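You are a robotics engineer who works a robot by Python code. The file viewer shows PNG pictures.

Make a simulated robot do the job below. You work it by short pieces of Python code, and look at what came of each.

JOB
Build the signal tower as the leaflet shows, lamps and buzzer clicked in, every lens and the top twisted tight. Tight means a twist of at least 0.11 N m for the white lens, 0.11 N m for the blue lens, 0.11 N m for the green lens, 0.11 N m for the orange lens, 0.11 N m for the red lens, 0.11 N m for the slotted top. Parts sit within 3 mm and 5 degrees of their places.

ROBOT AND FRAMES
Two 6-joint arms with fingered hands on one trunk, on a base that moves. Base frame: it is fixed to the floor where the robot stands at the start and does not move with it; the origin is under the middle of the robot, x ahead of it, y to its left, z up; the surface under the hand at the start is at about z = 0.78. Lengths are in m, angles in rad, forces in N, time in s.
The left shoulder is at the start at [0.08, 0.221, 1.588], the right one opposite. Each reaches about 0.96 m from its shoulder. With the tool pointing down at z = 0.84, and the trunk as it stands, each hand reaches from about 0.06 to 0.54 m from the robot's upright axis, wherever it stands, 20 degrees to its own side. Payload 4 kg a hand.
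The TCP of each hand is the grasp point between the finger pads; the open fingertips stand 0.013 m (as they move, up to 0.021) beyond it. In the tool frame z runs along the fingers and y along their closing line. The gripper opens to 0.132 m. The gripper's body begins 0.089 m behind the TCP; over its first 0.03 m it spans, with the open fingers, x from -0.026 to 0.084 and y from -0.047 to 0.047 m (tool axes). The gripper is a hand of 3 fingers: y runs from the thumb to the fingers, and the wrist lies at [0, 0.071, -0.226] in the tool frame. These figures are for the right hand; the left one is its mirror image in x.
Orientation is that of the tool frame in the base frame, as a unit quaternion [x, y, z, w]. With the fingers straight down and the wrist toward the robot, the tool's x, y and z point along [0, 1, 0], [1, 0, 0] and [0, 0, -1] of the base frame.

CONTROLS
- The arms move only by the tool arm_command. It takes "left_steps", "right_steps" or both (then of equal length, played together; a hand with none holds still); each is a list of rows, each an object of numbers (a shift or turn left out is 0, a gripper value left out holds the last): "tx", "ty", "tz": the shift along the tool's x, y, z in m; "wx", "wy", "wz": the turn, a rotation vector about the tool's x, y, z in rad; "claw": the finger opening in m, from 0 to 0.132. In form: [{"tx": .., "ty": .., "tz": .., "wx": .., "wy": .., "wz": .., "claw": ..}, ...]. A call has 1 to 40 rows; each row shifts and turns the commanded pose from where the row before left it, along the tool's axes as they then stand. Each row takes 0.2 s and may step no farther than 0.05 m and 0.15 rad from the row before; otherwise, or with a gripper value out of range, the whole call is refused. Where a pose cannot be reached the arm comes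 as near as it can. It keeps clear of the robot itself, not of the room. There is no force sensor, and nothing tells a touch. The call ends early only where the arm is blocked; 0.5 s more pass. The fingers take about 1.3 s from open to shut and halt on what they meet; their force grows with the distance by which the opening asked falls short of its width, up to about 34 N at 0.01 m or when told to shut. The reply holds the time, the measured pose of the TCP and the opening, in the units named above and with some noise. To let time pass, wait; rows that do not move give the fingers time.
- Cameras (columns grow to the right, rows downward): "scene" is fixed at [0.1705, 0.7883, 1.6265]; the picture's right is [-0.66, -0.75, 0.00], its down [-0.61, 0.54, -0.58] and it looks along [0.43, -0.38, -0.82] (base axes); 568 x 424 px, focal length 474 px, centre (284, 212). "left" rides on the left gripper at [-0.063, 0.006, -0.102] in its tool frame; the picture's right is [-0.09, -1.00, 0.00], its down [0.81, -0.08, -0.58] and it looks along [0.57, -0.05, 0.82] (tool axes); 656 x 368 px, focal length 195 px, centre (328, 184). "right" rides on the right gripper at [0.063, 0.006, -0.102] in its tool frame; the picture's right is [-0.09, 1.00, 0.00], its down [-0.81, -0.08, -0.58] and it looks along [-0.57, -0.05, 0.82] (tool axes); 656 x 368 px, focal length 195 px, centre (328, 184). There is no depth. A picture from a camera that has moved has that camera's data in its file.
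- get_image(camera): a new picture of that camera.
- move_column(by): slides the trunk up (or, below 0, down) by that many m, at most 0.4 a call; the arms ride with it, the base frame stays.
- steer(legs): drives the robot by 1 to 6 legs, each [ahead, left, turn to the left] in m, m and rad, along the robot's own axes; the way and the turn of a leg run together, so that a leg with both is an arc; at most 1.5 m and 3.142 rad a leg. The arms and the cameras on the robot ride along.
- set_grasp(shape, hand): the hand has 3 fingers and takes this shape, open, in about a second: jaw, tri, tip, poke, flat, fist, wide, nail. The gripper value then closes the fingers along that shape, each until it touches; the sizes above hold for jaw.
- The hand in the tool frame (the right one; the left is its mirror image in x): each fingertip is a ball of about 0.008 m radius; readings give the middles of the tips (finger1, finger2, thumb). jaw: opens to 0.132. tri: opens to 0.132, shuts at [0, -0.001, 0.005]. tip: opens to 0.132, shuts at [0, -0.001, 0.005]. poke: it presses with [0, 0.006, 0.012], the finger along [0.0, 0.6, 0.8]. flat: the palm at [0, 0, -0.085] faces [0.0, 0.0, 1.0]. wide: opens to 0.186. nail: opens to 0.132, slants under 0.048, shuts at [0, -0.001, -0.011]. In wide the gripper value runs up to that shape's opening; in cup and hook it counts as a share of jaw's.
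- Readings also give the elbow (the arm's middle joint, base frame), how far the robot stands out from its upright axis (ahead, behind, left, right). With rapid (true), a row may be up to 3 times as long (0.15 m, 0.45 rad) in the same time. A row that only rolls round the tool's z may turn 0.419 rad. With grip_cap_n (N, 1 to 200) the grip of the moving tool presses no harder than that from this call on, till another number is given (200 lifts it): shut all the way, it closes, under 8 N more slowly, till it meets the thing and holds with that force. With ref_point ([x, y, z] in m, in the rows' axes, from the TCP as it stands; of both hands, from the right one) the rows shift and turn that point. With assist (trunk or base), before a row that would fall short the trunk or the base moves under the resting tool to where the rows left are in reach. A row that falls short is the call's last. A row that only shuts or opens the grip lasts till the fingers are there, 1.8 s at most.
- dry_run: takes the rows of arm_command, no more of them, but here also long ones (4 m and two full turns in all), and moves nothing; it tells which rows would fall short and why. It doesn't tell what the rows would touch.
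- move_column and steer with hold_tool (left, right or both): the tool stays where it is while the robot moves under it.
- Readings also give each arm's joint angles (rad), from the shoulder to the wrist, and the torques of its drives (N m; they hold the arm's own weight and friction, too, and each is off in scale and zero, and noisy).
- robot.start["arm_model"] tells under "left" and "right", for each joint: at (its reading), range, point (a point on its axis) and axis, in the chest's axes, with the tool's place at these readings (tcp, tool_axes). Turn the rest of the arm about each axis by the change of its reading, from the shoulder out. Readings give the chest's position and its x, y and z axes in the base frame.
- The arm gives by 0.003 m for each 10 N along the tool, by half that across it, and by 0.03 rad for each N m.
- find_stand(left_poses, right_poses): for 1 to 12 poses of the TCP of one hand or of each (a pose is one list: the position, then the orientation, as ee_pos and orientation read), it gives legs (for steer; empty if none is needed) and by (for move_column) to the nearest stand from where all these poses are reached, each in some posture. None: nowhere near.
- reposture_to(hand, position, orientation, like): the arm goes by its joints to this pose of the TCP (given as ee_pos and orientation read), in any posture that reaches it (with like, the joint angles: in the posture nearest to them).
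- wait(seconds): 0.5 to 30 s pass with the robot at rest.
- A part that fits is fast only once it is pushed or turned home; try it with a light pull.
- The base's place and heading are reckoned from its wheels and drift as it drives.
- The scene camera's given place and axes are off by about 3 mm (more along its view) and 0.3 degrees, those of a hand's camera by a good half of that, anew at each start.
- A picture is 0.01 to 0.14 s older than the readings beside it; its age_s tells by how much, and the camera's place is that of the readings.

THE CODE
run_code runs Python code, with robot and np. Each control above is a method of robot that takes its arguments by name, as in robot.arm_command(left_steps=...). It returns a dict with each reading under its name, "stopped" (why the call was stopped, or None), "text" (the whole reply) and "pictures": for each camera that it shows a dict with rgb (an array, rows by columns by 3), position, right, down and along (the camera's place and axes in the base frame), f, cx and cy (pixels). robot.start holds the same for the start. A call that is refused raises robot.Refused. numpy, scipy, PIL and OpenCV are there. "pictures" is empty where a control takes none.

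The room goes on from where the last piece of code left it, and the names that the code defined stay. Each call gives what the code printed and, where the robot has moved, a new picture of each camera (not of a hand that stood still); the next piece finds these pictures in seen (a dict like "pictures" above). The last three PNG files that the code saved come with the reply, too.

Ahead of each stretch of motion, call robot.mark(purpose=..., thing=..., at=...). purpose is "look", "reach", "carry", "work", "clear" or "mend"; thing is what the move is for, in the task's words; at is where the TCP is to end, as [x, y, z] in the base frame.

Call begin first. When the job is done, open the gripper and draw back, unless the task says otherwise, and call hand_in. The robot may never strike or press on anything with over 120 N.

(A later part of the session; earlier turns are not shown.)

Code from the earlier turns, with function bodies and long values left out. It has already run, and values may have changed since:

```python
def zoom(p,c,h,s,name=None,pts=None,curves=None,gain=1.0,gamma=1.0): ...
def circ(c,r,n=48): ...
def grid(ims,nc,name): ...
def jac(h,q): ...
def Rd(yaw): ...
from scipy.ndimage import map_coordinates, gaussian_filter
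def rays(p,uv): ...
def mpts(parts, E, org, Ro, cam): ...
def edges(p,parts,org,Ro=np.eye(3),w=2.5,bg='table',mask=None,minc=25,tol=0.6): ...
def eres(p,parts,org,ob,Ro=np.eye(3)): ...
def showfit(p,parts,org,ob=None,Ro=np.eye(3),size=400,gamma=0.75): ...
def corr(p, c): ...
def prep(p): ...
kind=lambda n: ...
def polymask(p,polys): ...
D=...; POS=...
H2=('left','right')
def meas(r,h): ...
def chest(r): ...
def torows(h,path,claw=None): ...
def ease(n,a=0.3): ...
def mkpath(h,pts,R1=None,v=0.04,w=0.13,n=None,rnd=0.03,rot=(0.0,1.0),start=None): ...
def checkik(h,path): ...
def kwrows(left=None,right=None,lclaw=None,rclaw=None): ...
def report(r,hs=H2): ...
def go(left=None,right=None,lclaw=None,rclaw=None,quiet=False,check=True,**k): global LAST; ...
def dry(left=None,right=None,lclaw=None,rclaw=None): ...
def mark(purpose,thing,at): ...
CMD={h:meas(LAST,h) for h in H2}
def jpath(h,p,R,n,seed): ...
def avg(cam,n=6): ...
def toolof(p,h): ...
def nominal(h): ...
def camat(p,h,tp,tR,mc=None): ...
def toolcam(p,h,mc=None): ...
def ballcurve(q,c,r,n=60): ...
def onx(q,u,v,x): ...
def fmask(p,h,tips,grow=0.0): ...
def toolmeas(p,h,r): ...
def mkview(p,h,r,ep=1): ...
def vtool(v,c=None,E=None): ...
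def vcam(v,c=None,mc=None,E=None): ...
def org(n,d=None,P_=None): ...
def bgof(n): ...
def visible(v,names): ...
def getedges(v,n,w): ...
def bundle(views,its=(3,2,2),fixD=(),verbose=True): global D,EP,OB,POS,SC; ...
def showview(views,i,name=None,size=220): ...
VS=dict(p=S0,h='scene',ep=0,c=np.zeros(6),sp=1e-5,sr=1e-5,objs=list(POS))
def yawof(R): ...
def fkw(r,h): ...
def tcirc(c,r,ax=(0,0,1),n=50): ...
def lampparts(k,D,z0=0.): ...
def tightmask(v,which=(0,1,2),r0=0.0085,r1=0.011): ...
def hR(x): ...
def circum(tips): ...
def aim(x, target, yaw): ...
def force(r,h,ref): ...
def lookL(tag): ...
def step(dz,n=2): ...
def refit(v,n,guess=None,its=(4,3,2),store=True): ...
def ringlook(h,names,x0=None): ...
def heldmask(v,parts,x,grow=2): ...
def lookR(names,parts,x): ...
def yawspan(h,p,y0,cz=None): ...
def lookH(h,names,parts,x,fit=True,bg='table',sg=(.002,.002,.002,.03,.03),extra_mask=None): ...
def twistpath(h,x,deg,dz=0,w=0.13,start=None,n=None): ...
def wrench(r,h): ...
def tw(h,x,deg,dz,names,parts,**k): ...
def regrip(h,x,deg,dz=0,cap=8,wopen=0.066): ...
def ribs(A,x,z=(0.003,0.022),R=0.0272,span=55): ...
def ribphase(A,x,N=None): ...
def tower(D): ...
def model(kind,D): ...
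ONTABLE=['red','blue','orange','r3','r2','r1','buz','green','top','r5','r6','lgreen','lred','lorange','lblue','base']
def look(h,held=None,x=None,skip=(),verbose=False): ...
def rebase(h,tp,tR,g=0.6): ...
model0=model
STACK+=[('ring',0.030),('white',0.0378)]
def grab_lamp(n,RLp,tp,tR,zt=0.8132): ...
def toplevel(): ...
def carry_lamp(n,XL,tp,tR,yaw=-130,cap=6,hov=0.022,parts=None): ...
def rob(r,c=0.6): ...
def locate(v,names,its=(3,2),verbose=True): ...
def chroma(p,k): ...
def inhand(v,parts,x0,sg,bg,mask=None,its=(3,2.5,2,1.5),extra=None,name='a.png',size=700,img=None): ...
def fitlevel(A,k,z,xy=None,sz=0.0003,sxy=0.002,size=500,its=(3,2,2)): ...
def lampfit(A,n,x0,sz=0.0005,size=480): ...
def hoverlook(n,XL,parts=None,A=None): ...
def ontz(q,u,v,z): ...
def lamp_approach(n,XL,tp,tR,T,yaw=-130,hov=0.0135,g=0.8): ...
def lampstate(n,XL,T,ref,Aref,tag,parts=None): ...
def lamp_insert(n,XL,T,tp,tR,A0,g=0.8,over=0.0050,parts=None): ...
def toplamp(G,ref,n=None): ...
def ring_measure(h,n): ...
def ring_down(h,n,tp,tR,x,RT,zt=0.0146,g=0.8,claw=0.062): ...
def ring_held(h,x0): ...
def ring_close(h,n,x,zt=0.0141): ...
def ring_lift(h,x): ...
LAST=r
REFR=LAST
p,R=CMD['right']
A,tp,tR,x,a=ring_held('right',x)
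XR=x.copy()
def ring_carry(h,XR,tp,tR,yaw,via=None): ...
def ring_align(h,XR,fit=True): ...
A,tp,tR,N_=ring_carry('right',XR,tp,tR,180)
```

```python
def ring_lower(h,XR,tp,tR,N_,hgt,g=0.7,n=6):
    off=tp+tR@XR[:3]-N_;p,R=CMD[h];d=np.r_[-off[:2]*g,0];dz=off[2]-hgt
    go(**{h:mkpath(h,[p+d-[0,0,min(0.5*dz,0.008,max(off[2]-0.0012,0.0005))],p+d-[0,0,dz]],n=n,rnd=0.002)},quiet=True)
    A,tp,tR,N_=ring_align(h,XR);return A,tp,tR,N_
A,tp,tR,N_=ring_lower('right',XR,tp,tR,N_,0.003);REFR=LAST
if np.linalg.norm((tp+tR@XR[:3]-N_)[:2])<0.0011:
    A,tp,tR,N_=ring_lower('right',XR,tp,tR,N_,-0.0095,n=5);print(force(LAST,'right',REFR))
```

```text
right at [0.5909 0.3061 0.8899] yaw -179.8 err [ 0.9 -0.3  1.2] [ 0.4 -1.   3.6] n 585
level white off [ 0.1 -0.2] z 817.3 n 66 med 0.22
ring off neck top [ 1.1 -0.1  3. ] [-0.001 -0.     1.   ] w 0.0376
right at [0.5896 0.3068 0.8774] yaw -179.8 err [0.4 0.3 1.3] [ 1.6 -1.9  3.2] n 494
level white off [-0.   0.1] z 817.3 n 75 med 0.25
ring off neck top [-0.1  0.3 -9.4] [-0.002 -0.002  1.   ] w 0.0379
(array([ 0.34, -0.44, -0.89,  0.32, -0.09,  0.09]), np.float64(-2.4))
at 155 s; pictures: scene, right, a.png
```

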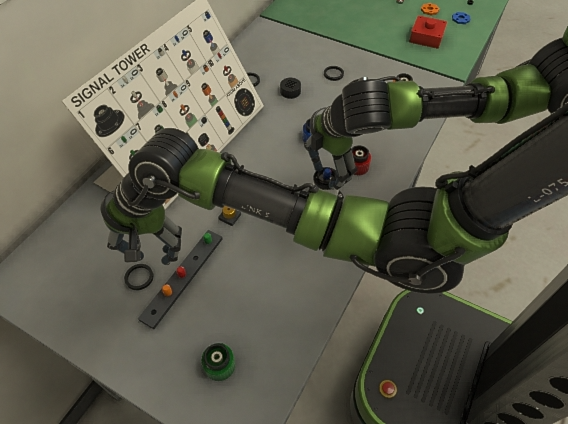

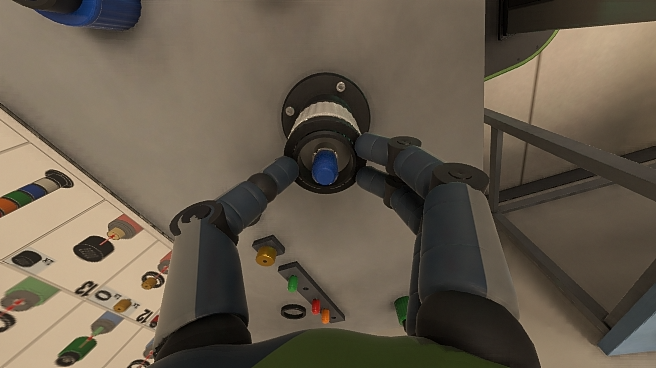

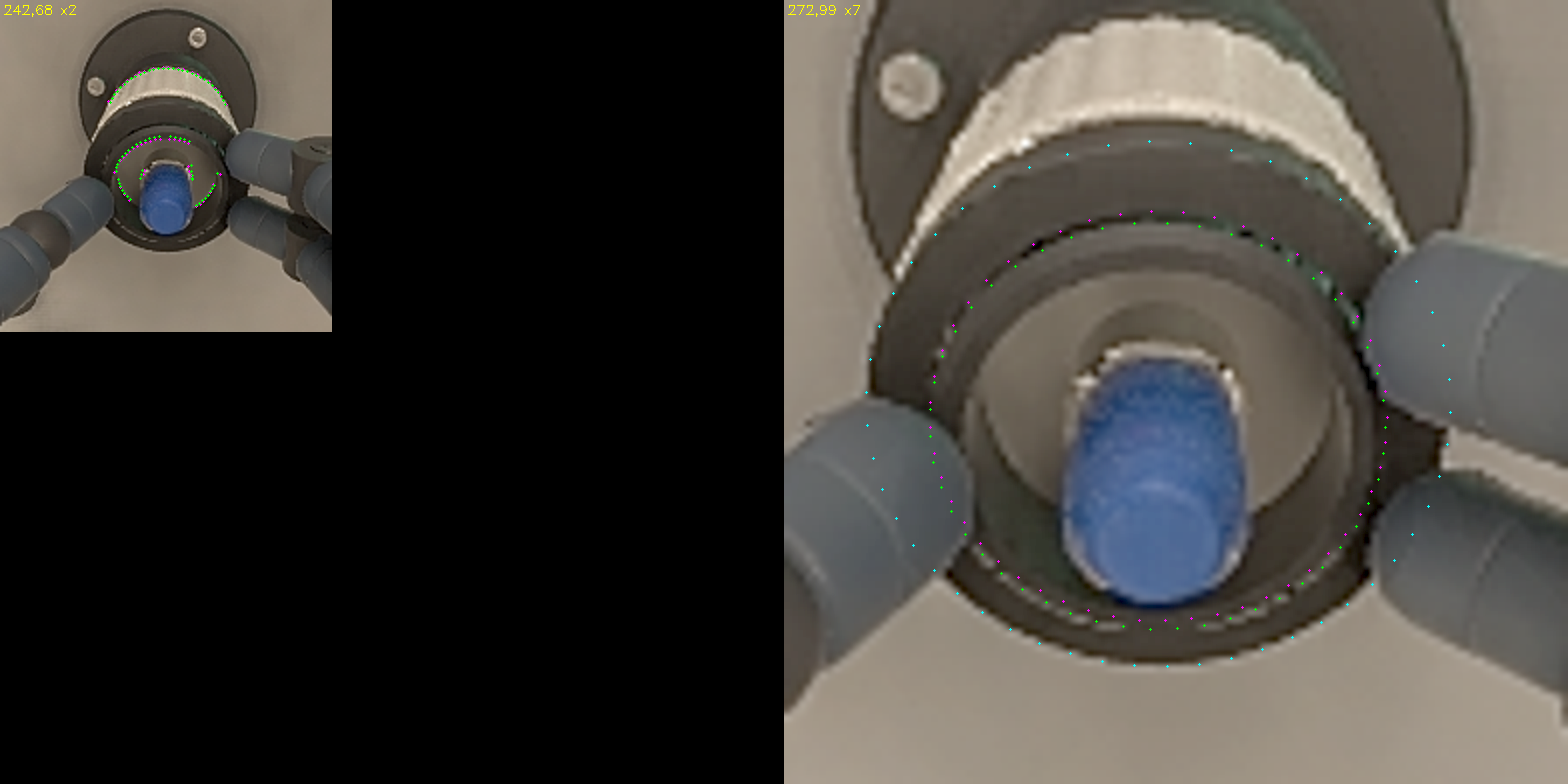

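```python
def ring_release(h):
    k,z=toplevel()
    go(**{h:[CMD[h]],h[0]+'claw':0.074},quiet=True)
    STACK.append(('ring',z+D['Hl']))
    A,tp,tR=look(h);q=vcam(A);rc=np.r_[POS['base'],D['zt']+z+D['Hl']]
    return A,tp,tR,zoom(q,(328,155),56,6,curves=[circ(rc+[0,0,0.007],.0278)],gamma=0.6)
mark('clear','ring',CMD['right'][0]+[0,0,0.04])
A,tp,tR,a=ring_release('right')
print([(cz,z,yawspan('right',np.r_[POS['base'],z],180,cz)) for cz in (1.487,1.57,1.585) for z in (0.885,0.89,0.917)])
rebase('right',tp,tR,0.5);p=CMD['right'][0]
RRl=Rd(185);tr=np.r_[POS['blue'],0.858]
mark('reach','blue lens',tr-[0,0,0.05])
go(right=mkpath('right',[p+[0,0,0.045],tr+[0,0,0.05],tr],RRl,v=0.035,rnd=0.04),rclaw=0.08,quiet=True)
A,tp,tR=look('right');refit(A,'blue')
grid([a,showfit(vcam(A),model('blue',D),org('blue'),size=660)],2,'a.png')
```

```text
right at [0.5895 0.3067 0.876 ] yaw -179.8 err [ 0.2  0.2 -0.1] [ 3.1 -0.7  3.6] n 668
[(1.487, 0.885, [116, 222]), (1.487, 0.89, [118, 222]), (1.487, 0.917, [124, 222]), (1.57, 0.885, [70, 224]), (1.57, 0.89, [78, 222]), (1.57, 0.917, [98, 222]), (1.585, 0.885, [-124, 224]), (1.585, 0.89, [-124, 224]), (1.585, 0.917, [88, 222])]
right at [0.7467 0.1898 0.8586] yaw -175.2 err [-0.9 -0.5  0.6] [ 1.3  3.2 -4.1] n 742
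blue [0.7475 0.1903] moved mm [-0. -0.] 247 0.21
at 159 s; pictures: scene, right, a.png
```

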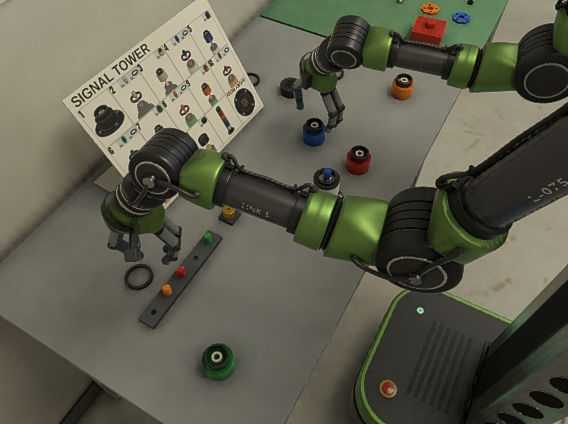

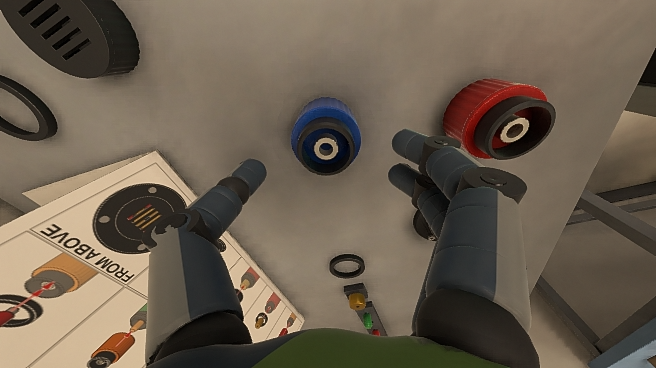

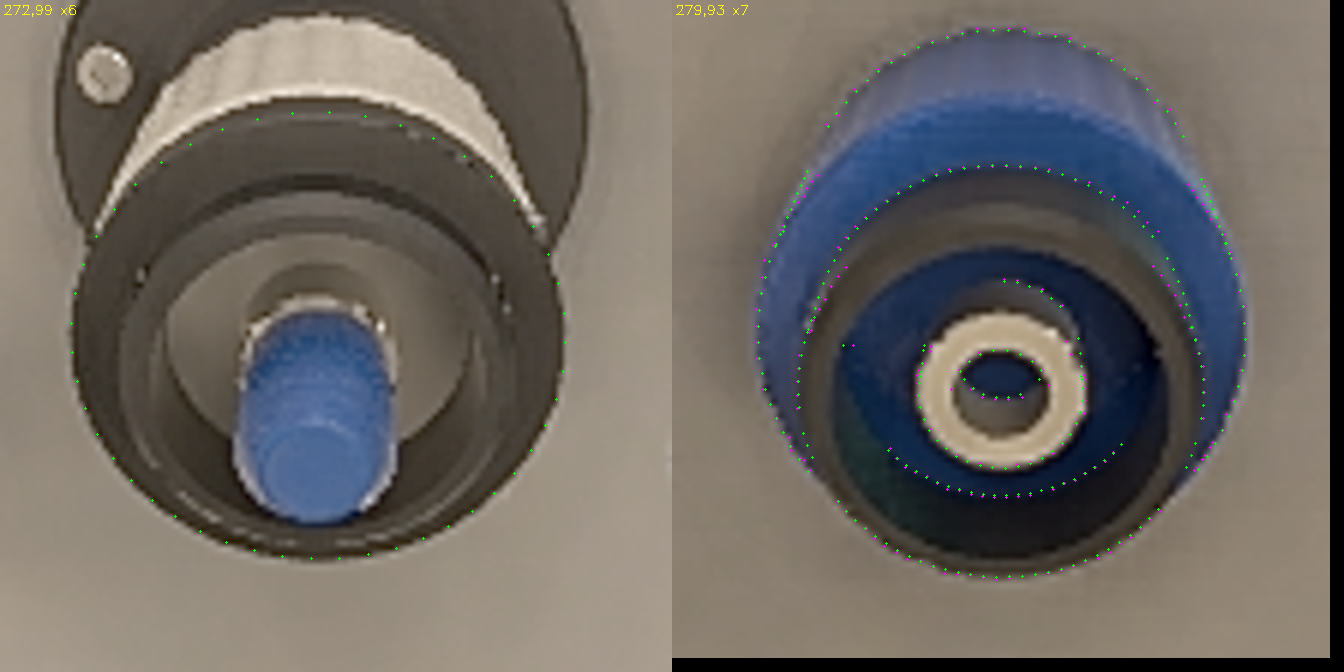

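```python
def grab_lens(h,n,Rg,tp,tR,zt=0.8045,cap=8):
    rebase(h,tp,tR,0.6);tgt=np.r_[POS[n],zt]-Rg@[0,0.0003,0]
    pa=mkpath(h,[tgt+[0,0,0.03],tgt],Rg,v=0.018)
    go(**{h:pa+[pa[-1]],h[0]+'claw':[None]*(len(pa)-1)+[0.068,0.0]},grip_cap_n=cap,quiet=True)
    ONTABLE.remove(n);x0=np.r_[0,0,zt-D['zt'],0,0]
    A,tp,tR=look(h,model0(n,D),x0);print(LAST[h+'_fingertips'],LAST[h+'_width'])
    x,a=inhand(A,model0(n,D),x0,[.003,.003,.002,.02,.02],'table',tightmask(A),size=600,name='a.png',its=(4,3,2,2))
    return A,tp,tR,x
def column(by):
    global LAST
    r=robot.move_column(by=by);LAST=r
    for h in H2:CMD[h]=(CMD[h][0]+[0,0,by],CMD[h][1])
    print('column',r['chest position'],r['trunk travel left (down, up)'],r['stopped']);report(r)
def lenslook(h,n,x,fit=True):
    k,z=toplevel();parts=model0(n,D)
    A,tp,tR=look(h,parts,x)
    x2,a=inhand(A,parts,x,[.002,.002,.002,.02,.02],'table',tightmask(A),size=560,name=None)
    N_=np.r_[POS['base'],D['zt']+z+D['Hl']+D['Hn']]
    print('lens off neck top',((tp+tR@x2[:3]-N_)*1e3).round(1),(tR@hR(x2))[:,2].round(3),'z %.1f'%((tp+tR@x2[:3])[2]*1e3),'tq',LAST[h+'_joint torques'])
    grid([a,showfit(vcam(A),model('base',D),org('base'),A['ob'].get('base'),size=560)],2,'a.png')
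    return A,tp,tR,x2,N_
A,tp,tR,XW=grab_lens('right','blue',RRl,tp,tR)
rebase('right',tp,tR,0.5)
mark('carry','blue lens',np.r_[POS['base'],0.888])
column(0.1)
p=CMD['right'][0];p1,R1=aim(XW,np.r_[POS['base'],0.8905],216)
pa=mkpath('right',[p*0.7+p1*0.3+[0,0,0.022],p1+[0,0,0.01],p1],R1,v=0.03,rnd=0.04)
go(right=pa,quiet=True)
A,tp,tR,XW2,N_=lenslook('right','blue',XW)
```

```text
right at [0.748  0.189  0.8042] yaw -174.9 err [ 0.1 -1.3 -0.3] [-7.1 -1.6  2.3] n 316
[[0.0121, 0.0338, 0.0051], [-0.0112, 0.0337, 0.0046], [0.0008, -0.0325, 0.0042]] 0.0492
inhand mm [-1.3  2.  23.8] tilt deg [ 0.3 -0.5] sd [0.2 0.3 0.2] [0.4 0.3] n 194 med 0.24
column [0.1672, 0.1591, 1.5881] [-0.84, 0.0] None
left pos [0.6319 0.6896 1.0287] err mm [ 1.9 -0.4 -1.3] rot mrad [-0.6  4.4 -3. ] w 0.0303 tq [-0.54, 13.38, 0.08, 7.16, -0.13, 0.47, -0.05]
right pos [0.7482 0.1898 0.9036] err mm [ 0.3  0.2 -0.8] rot mrad [-4.8 -2.4  3.5] w 0.0489 tq [0.54, 13.07, -0.47, 9.22, -0.19, 0.62, 0.12]
right at [0.5925 0.3069 0.9155] yaw -144.2 err [-0.6  0.3  1.3] [ 0.6  3.4 -3.9] n 419
inhand mm [-1.8  1.9 23.9] tilt deg [ 0.5 -1. ] sd [0.3 0.2 0.2] [0.3 0.4] n 144 med 0.23
lens off neck top [-0.9  0.8 25.7] [ 0.005 -0.009  1.   ] z 891.7 tq [0.61, 11.7, -0.27, 9.32, -0.14, 0.86, 0.13]
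at 166 s; pictures: scene, right, left, a.png
```

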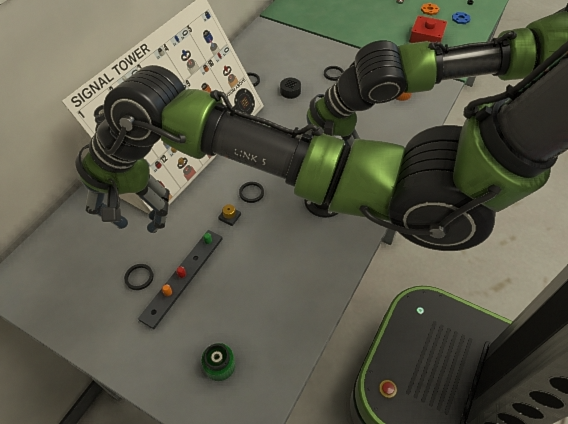

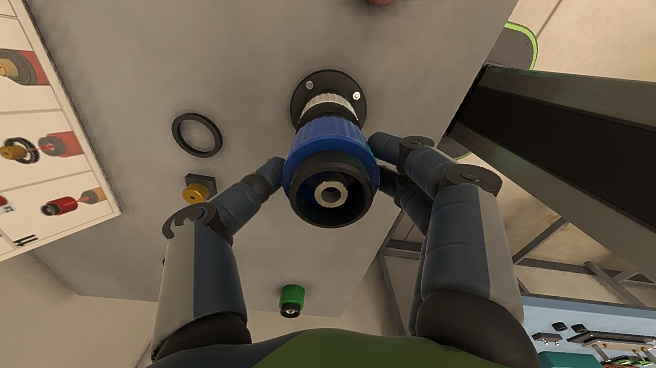

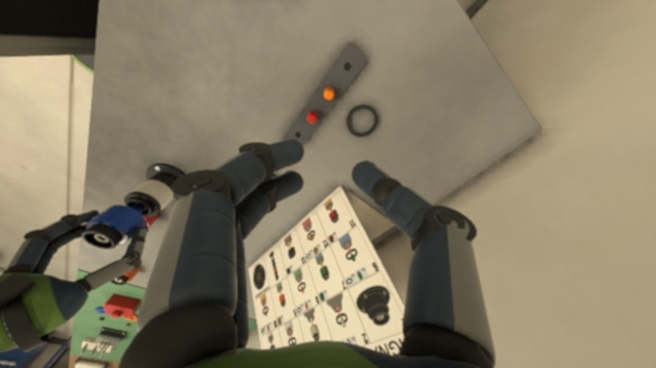

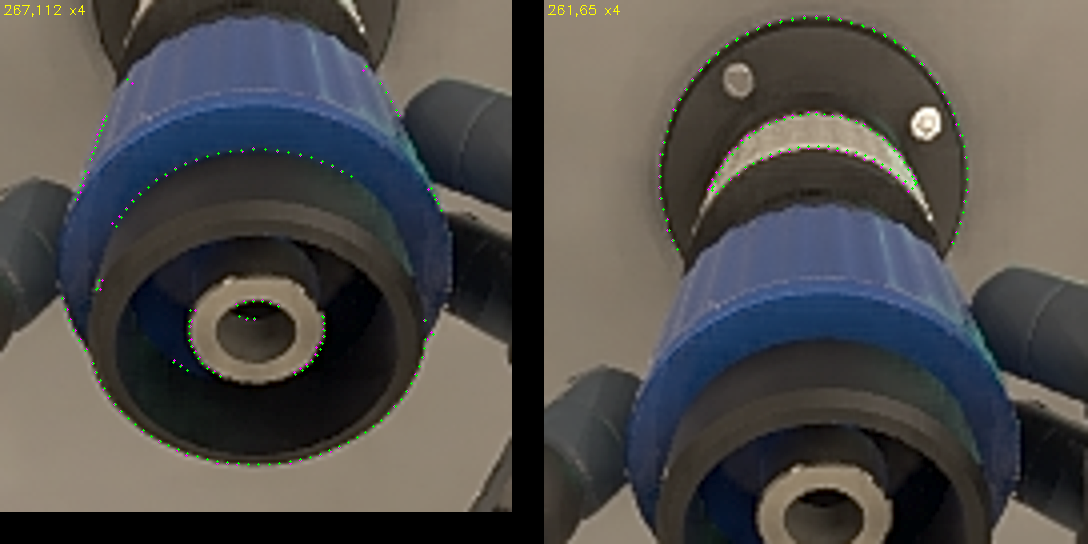

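```python
XW=(XW+XW2)/2
def lens_lower(h,n,XW,tp,tR,N_,hgt,g=0.6,nn=6):
    off=tp+tR@XW[:3]-N_;p,R=CMD[h];d=np.r_[-off[:2]*g,0];dz=off[2]-hgt
    go(**{h:mkpath(h,[p+d-[0,0,min(0.5*dz,0.008,max(off[2]-0.0012,0.0005))],p+d-[0,0,dz]],n=nn,rnd=0.002)},quiet=True)
    A,tp,tR,x2,N_=lenslook(h,n,XW);print('   by XW',((tp+tR@XW[:3]-N_)*1e3).round(1));return A,tp,tR,x2
A,tp,tR,x2=lens_lower('right','blue',XW,tp,tR,N_,0.003);REFR=LAST
if np.linalg.norm((tp+tR@XW[:3]-N_)[:2])<0.0013:
    A,tp,tR,x2=lens_lower('right','blue',XW,tp,tR,N_,-0.0065,nn=5);print(force(LAST,'right',REFR))
```

```text
right at [0.5926 0.3051 0.8927] yaw -144.2 err [-0.9 -1.2  1.2] [ 0.6  2.7 -4.3] n 369
inhand mm [-2.   2.  23.9] tilt deg [ 0.3 -1.1] sd [0.4 0.3 0.2] [0.4 0.5] n 147 med 0.24
lens off neck top [-0.9 -0.9  2.8] [ 0.008 -0.009  1.   ] z 868.7 tq [0.52, 11.05, -0.65, 8.9, -0.3, 0.78, 0.19]
   by XW [-0.6 -1.2  2.9]
at 168 s; pictures: scene, right, a.png
```

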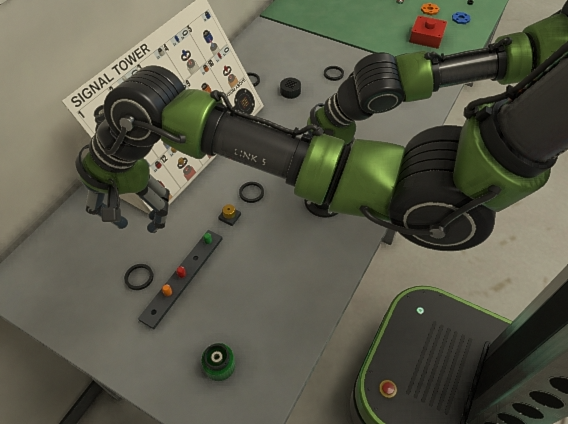

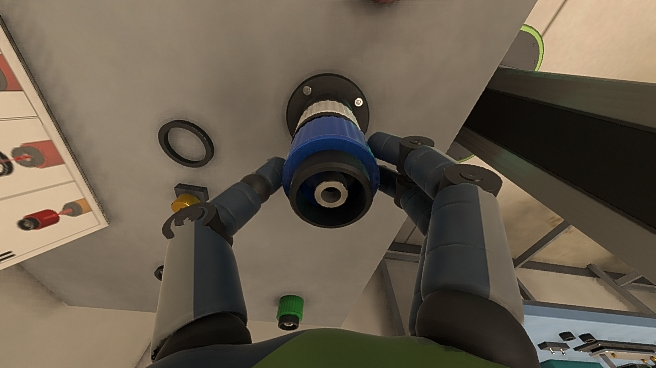

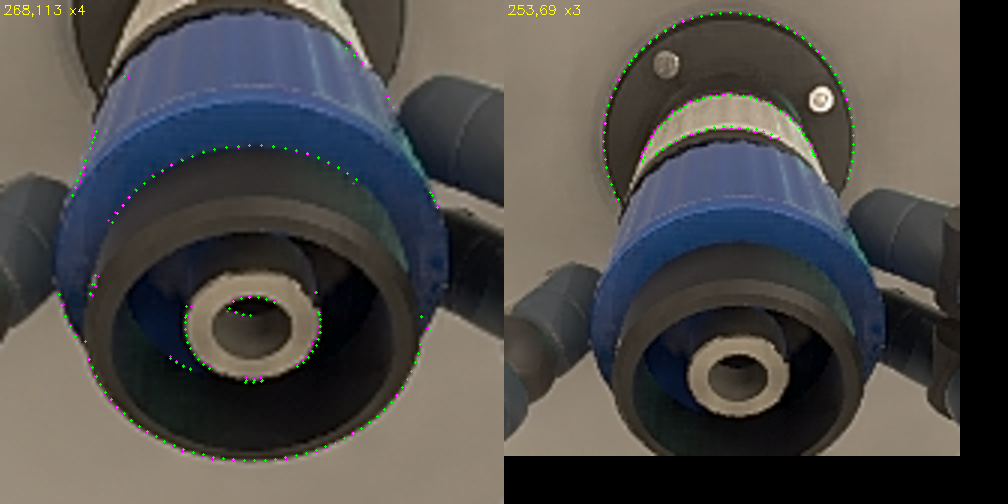

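```python
A,tp,tR,x2=lens_lower('right','blue',XW,tp,tR,N_,-0.0060,g=0.7,nn=5);print(force(LAST,'right',REFR))
pa=twistpath('right',XW,-130,-0.002);pb=twistpath('right',XW,-60,0,start=pa[-1]);print(len(pa),len(pb));dry(right=pa+pb)
```

```text
right at [0.5936 0.3065 0.8873] yaw -144.3 err [-0.3 -0.6  4.7] [ 2.9  2.  -5.5] n 371
inhand mm [-1.6  2.6 22.7] tilt deg [-0. -1.] sd [0.4 0.3 0.2] [0.4 0.5] n 150 med 0.22
lens off neck top [-0.1 -0.1 -1.4] [ 0.011 -0.007  1.   ] z 864.6 tq [0.73, 9.69, -0.3, 6.5, 0.11, 0.83, 0.24]
   by XW [ 0.4  0.3 -2.5]
(array([ 0.21, -1.36, -2.4 ,  0.41,  0.05,  0.05]), np.float64(-4.7))
21 10
31 right ok margin 0.13 j5 end [-0.47  0.43  0.77  0.24 -1.85  0.35]
every row is in reach
right fingertips at the last pose, as now bent (base frame): [[0.613, 0.332, 0.876], [0.625, 0.311, 0.876], [0.56, 0.293, 0.877]]
at 169 s; pictures: scene, right, a.png
```

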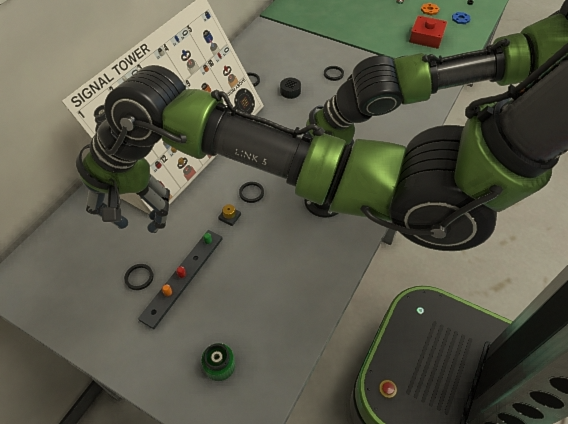

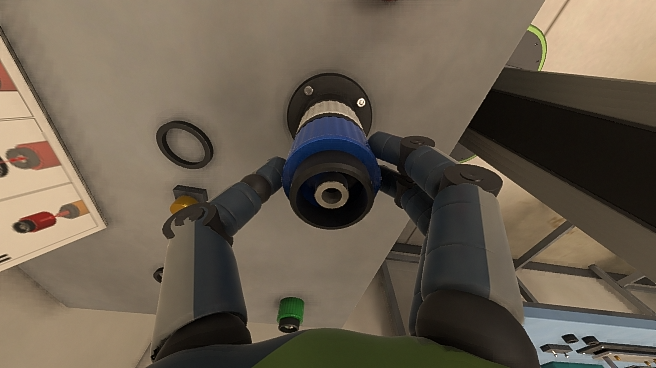

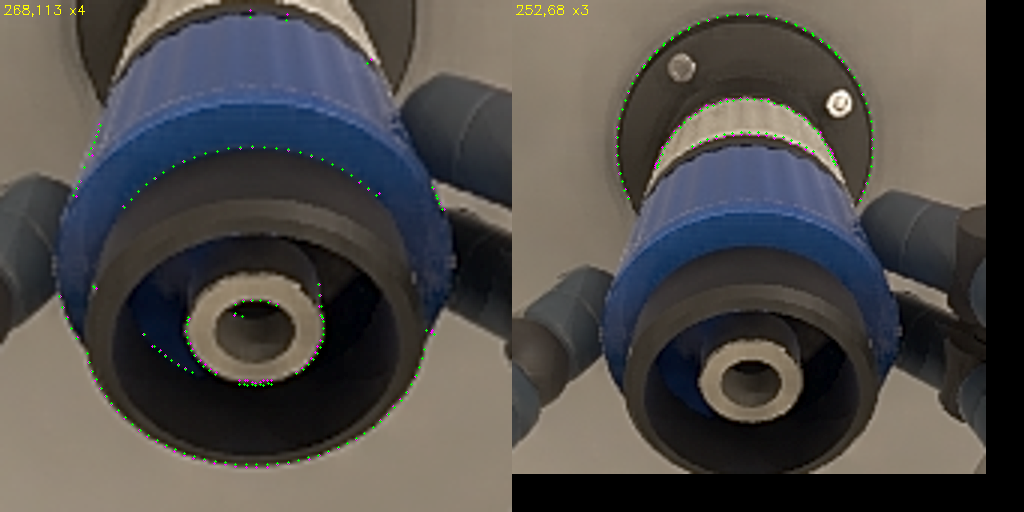

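```python
def ribphase(A,x,N=None):
    th,im=ribs(A,x,z=(0.006,0.03),span=42);s=im.mean(0);s=s/gaussian_filter(s,24)-1;wd=np.hanning(len(s))
    Ns=np.arange(20,70) if N is None else np.array([N]);F=np.array([(s*wd*np.exp(-1j*n*np.radians(th))).sum()/wd.sum() for n in Ns]);k=np.abs(F).argmax()
    return int(Ns[k]),round(float(np.abs(F[k])),4),round(float(np.degrees(np.angle(F[k]))/Ns[k]),1)
def twist(h,n,x,deg,dz,**k):
    pa=twistpath(h,x,deg,dz);go(**{h:pa},quiet=True,**k)
    A,tp,tR,x2,_=lenslook(h,n,x);print('   ribs',ribphase(A,x2),'tips',LAST[h+'_fingertips'],'Jz',jac(h,np.array(LAST[h+'_joint angles']))[5].round(2));return A,tp,tR,x2
print(ribphase(A,x2))
XT=np.r_[-0.0016,0.0022,0.023,0,0]
mark('work','blue lens',CMD['right'][0])
A,tp,tR,x2=twist('right','blue',XT,-130,-0.0012)
```

```text
(32, 0.0146, 1.3)
right at [0.5894 0.3045 0.8844] yaw 86.3 err [-0.3 -0.2  3. ] [-1.8 -4.   4.6] n 494
inhand mm [-0.8  2.3 21.8] tilt deg [-0.5 -0.1] sd [0.3 0.2 0.2] [0.3 0.4] n 163 med 0.29
lens off neck top [-0.4  0.6 -3.3] [ 0.002 -0.012  1.   ] z 862.7 tq [1.82, 15.48, -0.42, 6.41, -0.56, -0.05, 0.33]
   ribs (26, 0.0114, -6.2) tips [[0.0122, 0.0316, 0.0049], [-0.0112, 0.0337, 0.0046], [0.0008, -0.0325, 0.0042]] Jz [-1.    0.    0.   -0.3   0.33 -0.77]
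at 174 s; pictures: scene, right, a.png
```

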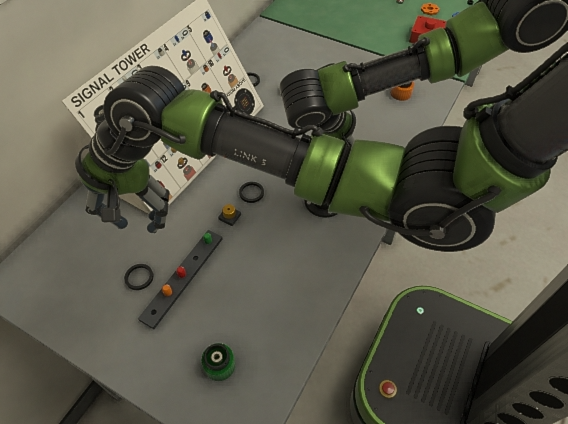

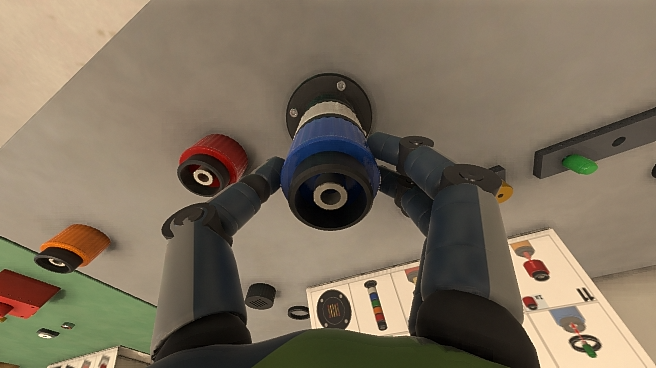

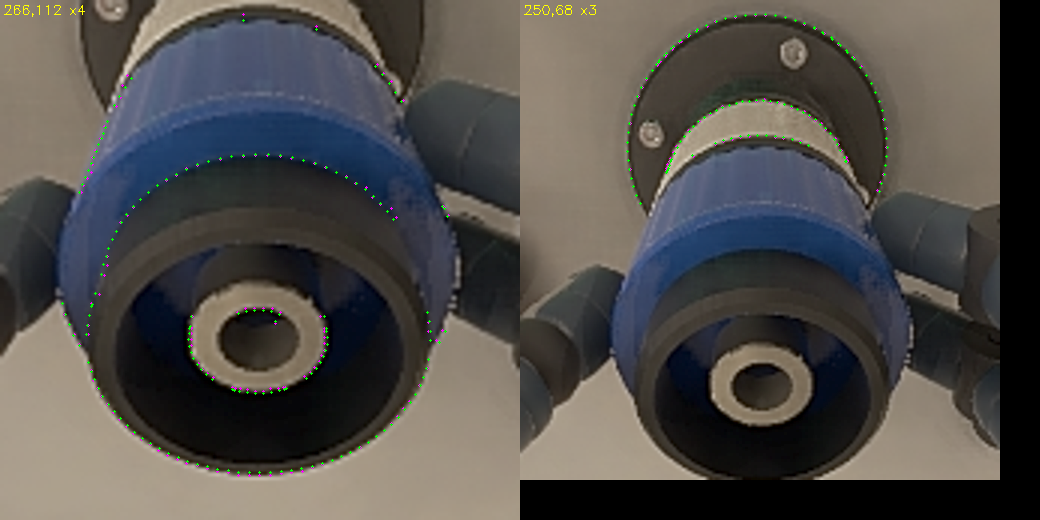

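```python
A_130=(A,x2)
A,tp,tR,x2=twist('right','blue',XT,-60,-0.0007)
```

```text
right at [0.5884 0.3074 0.8816] yaw 26.7 err [-0.1  0.3  0.9] [ 2.7  5.2 12.8] n 426
inhand mm [ 0.3  2.5 19.3] tilt deg [-0.6  2.2] sd [0.2 0.2 0.2] [0.4 0.3] n 155 med 0.27
lens off neck top [-0.4  2.9 -3.7] [ 0.012 -0.052  0.999] z 862.3 tq [1.95, 14.91, 0.07, 6.2, -0.32, -0.82, 0.74]
   ribs (28, 0.0135, -1.8) tips [[0.0121, 0.031, 0.005], [-0.0112, 0.0337, 0.0046], [0.0008, -0.0325, 0.0042]] Jz [-1.    0.    0.   -0.33 -0.23 -0.77]
at 176 s; pictures: scene, right, a.png
```

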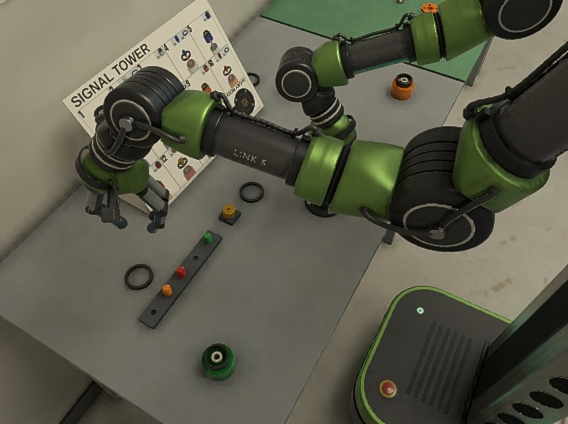

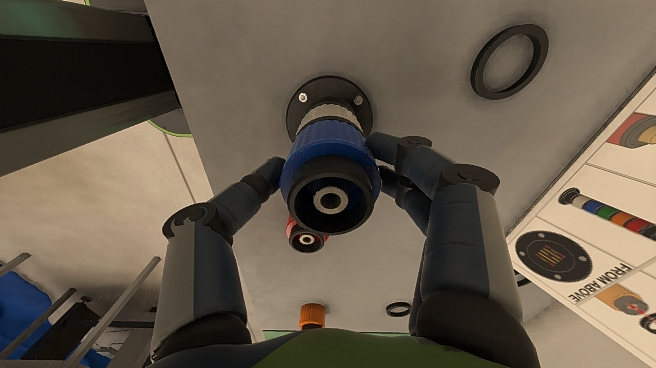

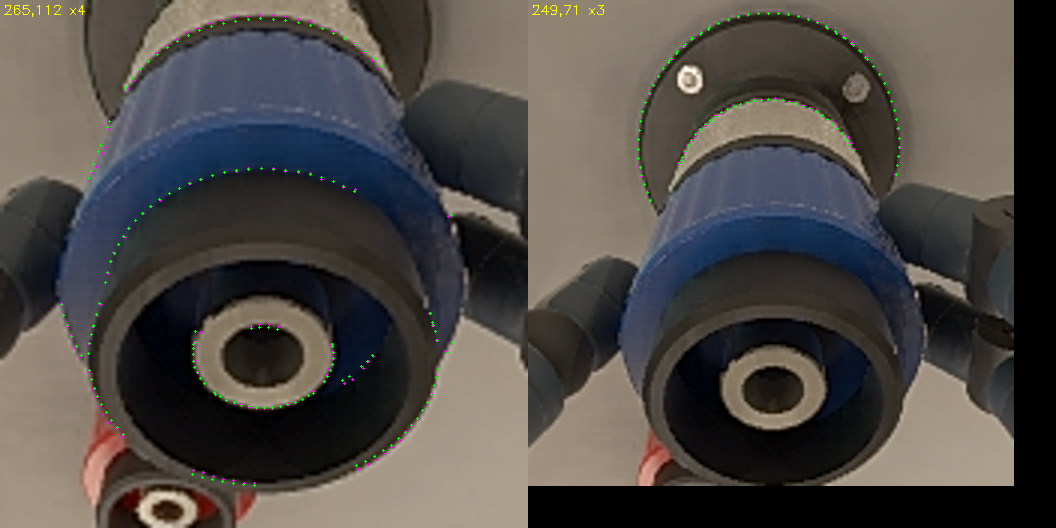

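```python
def lens_release(h,n):
    zr=[s for s in STACK if s[0]=='ring'][-1][1]
    go(**{h:[CMD[h]],h[0]+'claw':0.072},quiet=True)
    STACK.append((n,zr+0.0076))
    A,tp,tR=look(h);x,a=fitlevel(A,n,zr+0.0076,sz=0.003,size=700);print('ring top %.1f'%((D['zt']+zr+0.007)*1e3))
    return A,tp,tR,x,a
mark('clear','blue lens',CMD['right'][0]+[0,0,0.06])
A,tp,tR,xl,a=lens_release('right','blue')
AL,tpl,tRl=look('left');x2,b=fitlevel(AL,'blue',STACK[-1][1],sz=0.003,sxy=0.0005,size=700)
grid([a,b],2,'a.png')
```

```text
right at [0.5876 0.3052 0.8801] yaw 26.3 err [-0.9 -2.  -0.6] [-1.3  3.7  5.1] n 635
level blue off [-0.1  0.3] z 861.6 n 177 med 0.2
ring top 860.0
left at [0.6316 0.6893 1.0303] yaw -128.2 err [ 1.6 -0.7  0.3] [-0.9  2.7 -3.1] n 189
level blue off [ 0.3 -0. ] z 861.3 n 45 med 0.3
at 177 s; pictures: scene, right, a.png
```

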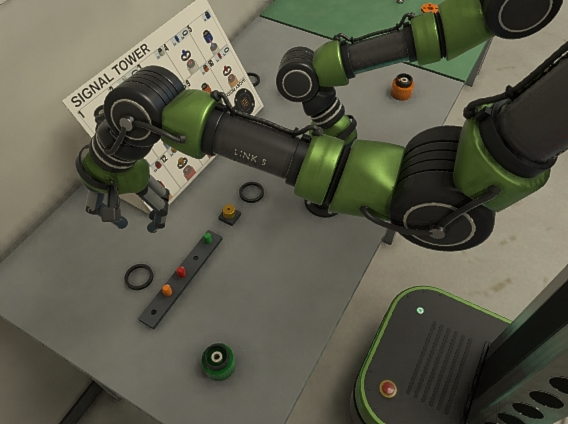

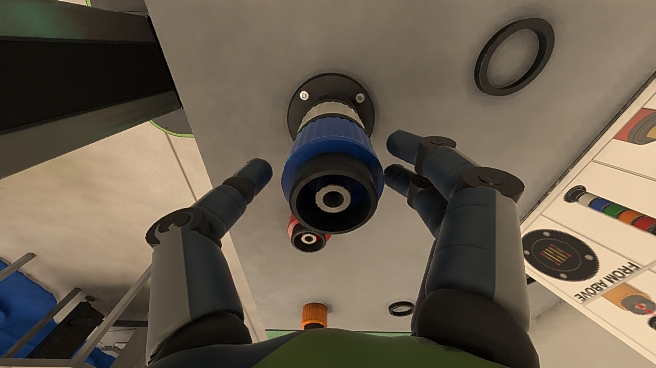

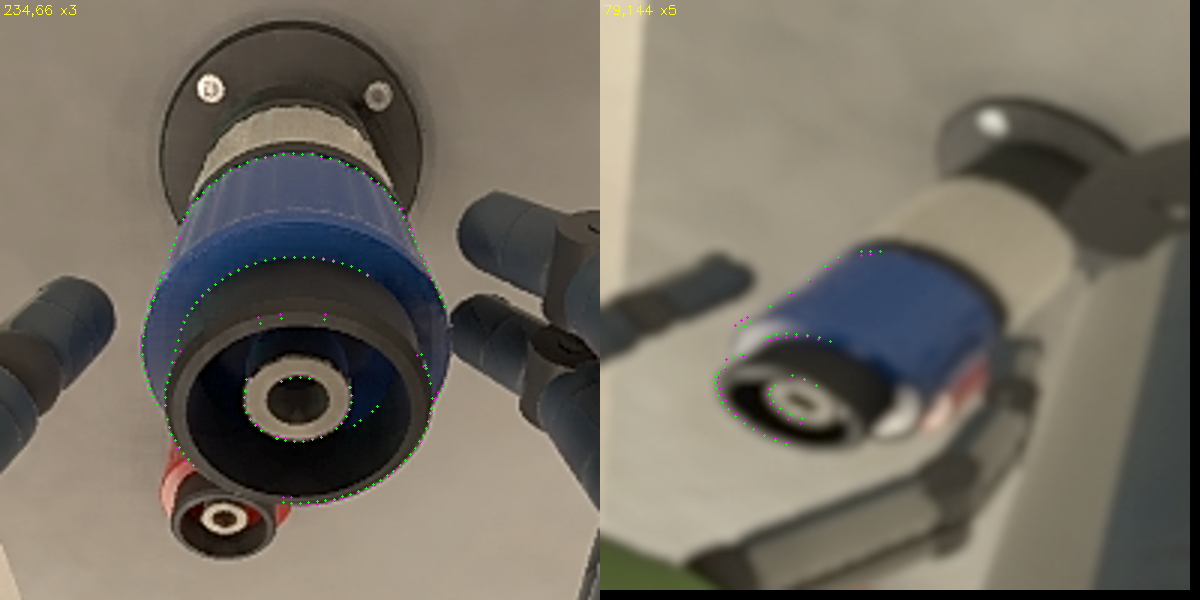

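```python
STACK[-1]=('blue',0.8613-D['zt'])
rebase('right',tp,tR,0.6);rebase('left',tpl,tRl,0.6)
p,R=CMD['right'];y0=yawof(R)
park=np.array([0.70,0.02,1.02]);Rp=Rd(165)
pa=[]
n1=12
for u in ease(n1+1,0.25)[:-1]:
    yaw=y0+(118-y0)*u;pa.append((np.r_[p[:2],p[2]+0.012*u+0.05*max(0,(u-0.45)/0.55)**1.5],Rd(yaw)))
print(pa[-1][0],yawof(pa[-1][1]))
pb=mkpath('right',[pa[-1][0]+[0,0,0.05],park],Rp,start=pa[-1],v=0.042,rnd=0.04)
pr=pa+pb
RLp=Rd(-130);tl=np.r_[POS['lgreen'],0.845+0.105]-RLp@[0,0.003,0]
pl=mkpath('left',[tl],RLp,v=0.03);pl=[CMD['left']]*(len(pr)-len(pl))+pl
kw,_=kwrows(pl,pr);print(max(np.linalg.norm([r['wx'],r['wy'],r['wz']]) for r in kw['right_steps']))
dry(pl,pr)
```

```text
[0.58794826 0.30593211 0.93923857] 116.04412521851343
0.15654756725634764
24 left ok margin 0.29 j6 end [-0.08  0.29  1.21 -0.47 -0.95 -2.36]
24 right ok margin 0.10 j5 end [ 0.15 -0.14  1.92 -0.32 -1.15 -2.65]
every row is in reach
left fingertips at the last pose, as now bent (base frame): [[0.65, 0.558, 0.944], [0.668, 0.543, 0.943], [0.689, 0.587, 0.945]]
right fingertips at the last pose, as now bent (base frame): [[0.654, 0.02, 1.015], [0.66, 0.043, 1.015], [0.743, 0.008, 1.016]]
at 177 s; pictures: scene
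```

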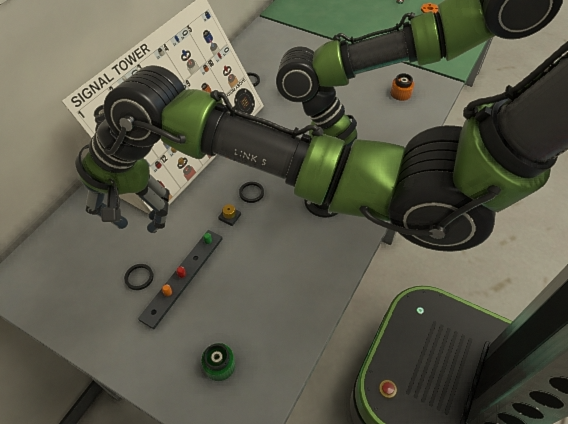

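```python
pa=[]
for u in ease(15,0.25)[:-1]:
    yaw=y0+(118-y0)*u;pa.append((np.r_[p[:2]+(POS['base']-p[:2])*min(1,3*u),p[2]+0.012*u+0.05*max(0,(u-0.45)/0.55)**1.5],Rd(yaw)))
pb=mkpath('right',[pa[-1][0]+[0,0,0.05],park],Rp,start=pa[-1],v=0.042,rnd=0.04);pr=pa+pb
pl=mkpath('left',[tl],RLp,v=0.03);pl=[CMD['left']]*(len(pr)-len(pl))+pl
mark('reach','green lamp',tl-[0,0,0.137])
go(pl,pr,lclaw=[None]*(len(pr)-3)+[0.034]*3,grip_cap_n=8,quiet=True)
column(-0.105)
A,tp,tR=look('left');refit(A,'lgreen',store=False)
Ssc=avg('scene');VS2=dict(VS,p=Ssc)
grid([showfit(vcam(A),model('lgreen',D),org('lgreen'),size=500),showfit(vcam(A),model('base',D),org('base'),size=500)],2,'a.png')
```

```text
column [0.167, 0.1579, 1.4828] [-0.735, 0.105] None
left pos [0.6723 0.5682 0.8453] err mm [-0.4 -0.1  0.3] rot mrad [2.1 5.6 6.6] w 0.0336 tq [-0.71, 13.59, 0.2, 7.37, -0.2, 0.31, -0.07]
right pos [0.6976 0.0201 0.9169] err mm [-2.4  0.1  1.9] rot mrad [-6.  -2.1 -4.8] w 0.0711 tq [0.84, 8.94, -0.76, 9.57, -0.3, 0.66, 0.17]
left at [0.6728 0.5678 0.8459] yaw -129.7 err [ 0.1 -0.4  0.9] [1.  4.9 4.5] n 581
lgreen [0.6718 0.5655] moved mm [ 1.  -0.5] 54 0.2
at 185 s; pictures: scene, right, left, a.png
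```

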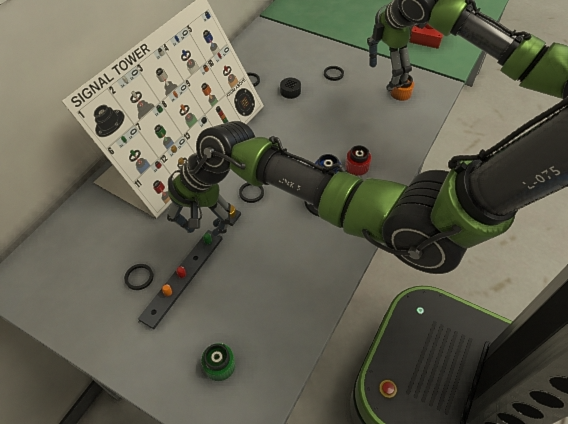

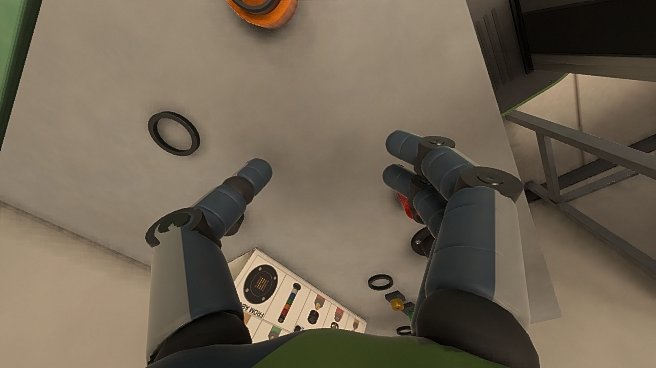

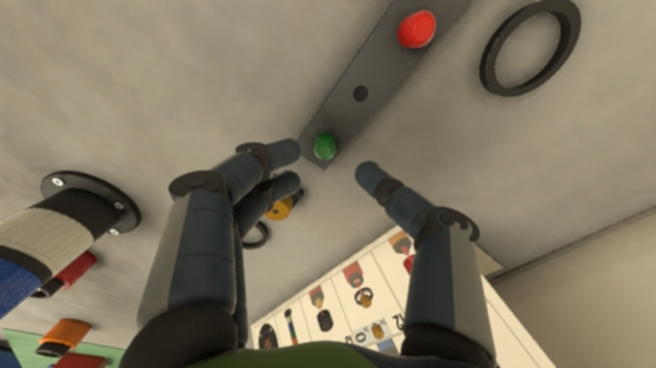

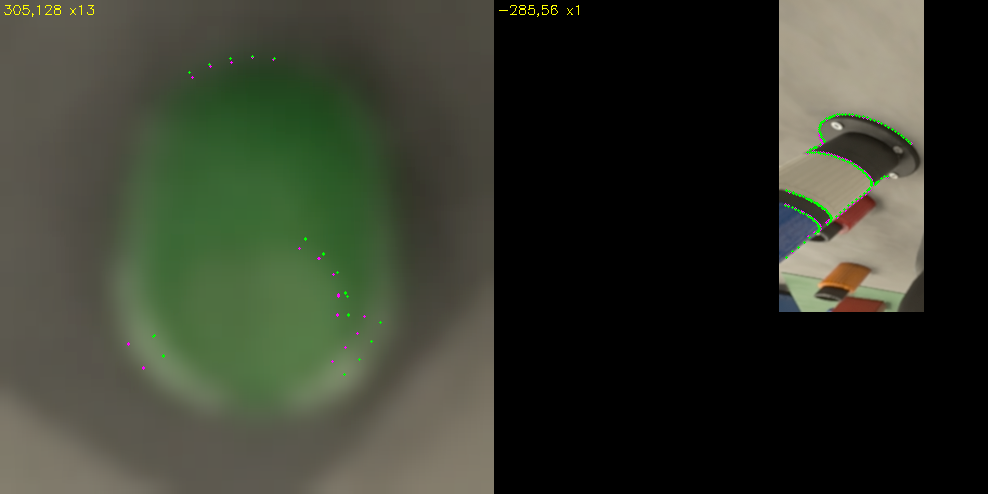

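```python
POS['lgreen']=np.array([0.6711,0.5659])
def grab_lamp(n,RLp,tp,tR,zt=0.8132,yo=0.0033):
    rebase('left',tp,tR,0.5)
    tgt=np.r_[POS[n],zt]-RLp@[0,yo,0]
    pa=mkpath('left',[tgt+[0,0,0.012],tgt],RLp,v=0.011,rnd=0.006)
    r=go(left=pa+[pa[-1]]*2,lclaw=[None]*(len(pa)-2)+[0.024]*3+[0.0],grip_cap_n=3,quiet=True)
    ONTABLE.remove(n)
    x0=np.r_[0,0.003,zt-D['zt']-D['Hk'],0,0]
    A,tp,tR=look('left',lampparts(n,D),x0);print(r['left_fingertips'],circum(r['left_fingertips']),r['left_width'])
    b=tR.T@(org(n)+[0,0,D['Hk']]-tp);print('rack hole in tool',(b*1e3).round(1));x0[:3]=b
    x,a=lampfit(A,n,x0,sz=0.0003)
    x2,a2=inhand(A,lampparts(n,D),x0,[.002,.002,.0003,.15,.15],'grey',tightmask(A,(0,2)),size=480,name=None)
    grid([a,a2,zoom(A['p'],(324,164),34,7,gamma=0.7)],3,'a.png')
    return A,tp,tR,(x+x2)/2
CURL='lgreen'
A,tp,tR,XL=grab_lamp('lgreen',RLp,tp,tR)
```

```text
left at [0.6732 0.5688 0.8124] yaw -130.1 err [-0.   0.4 -0.8] [-0.4  0.  -2.1] n 395
[[-0.0126, 0.0127, 0.0049], [0.0123, 0.012, 0.0045], [0.0002, -0.0129, 0.0045]] (array([-0.00041874,  0.00279063]), np.float64(0.015702826128724447)) 0.0082
rack hole in tool [ 0.3  3.6 17.8]
inhand mm [-1.3  3.7 17.8] tilt deg [-0.6 -3.1] sd [0.5 0.5 0.3] [2.3 3.8] n 26 med 0.33
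inhand mm [-1.5  2.6 17.9] tilt deg [ 1.9 -3.6] sd [0.8 1.1 0.3] [3.  2.1] n 81 med 0.32
at 188 s; pictures: scene, left, a.png
```

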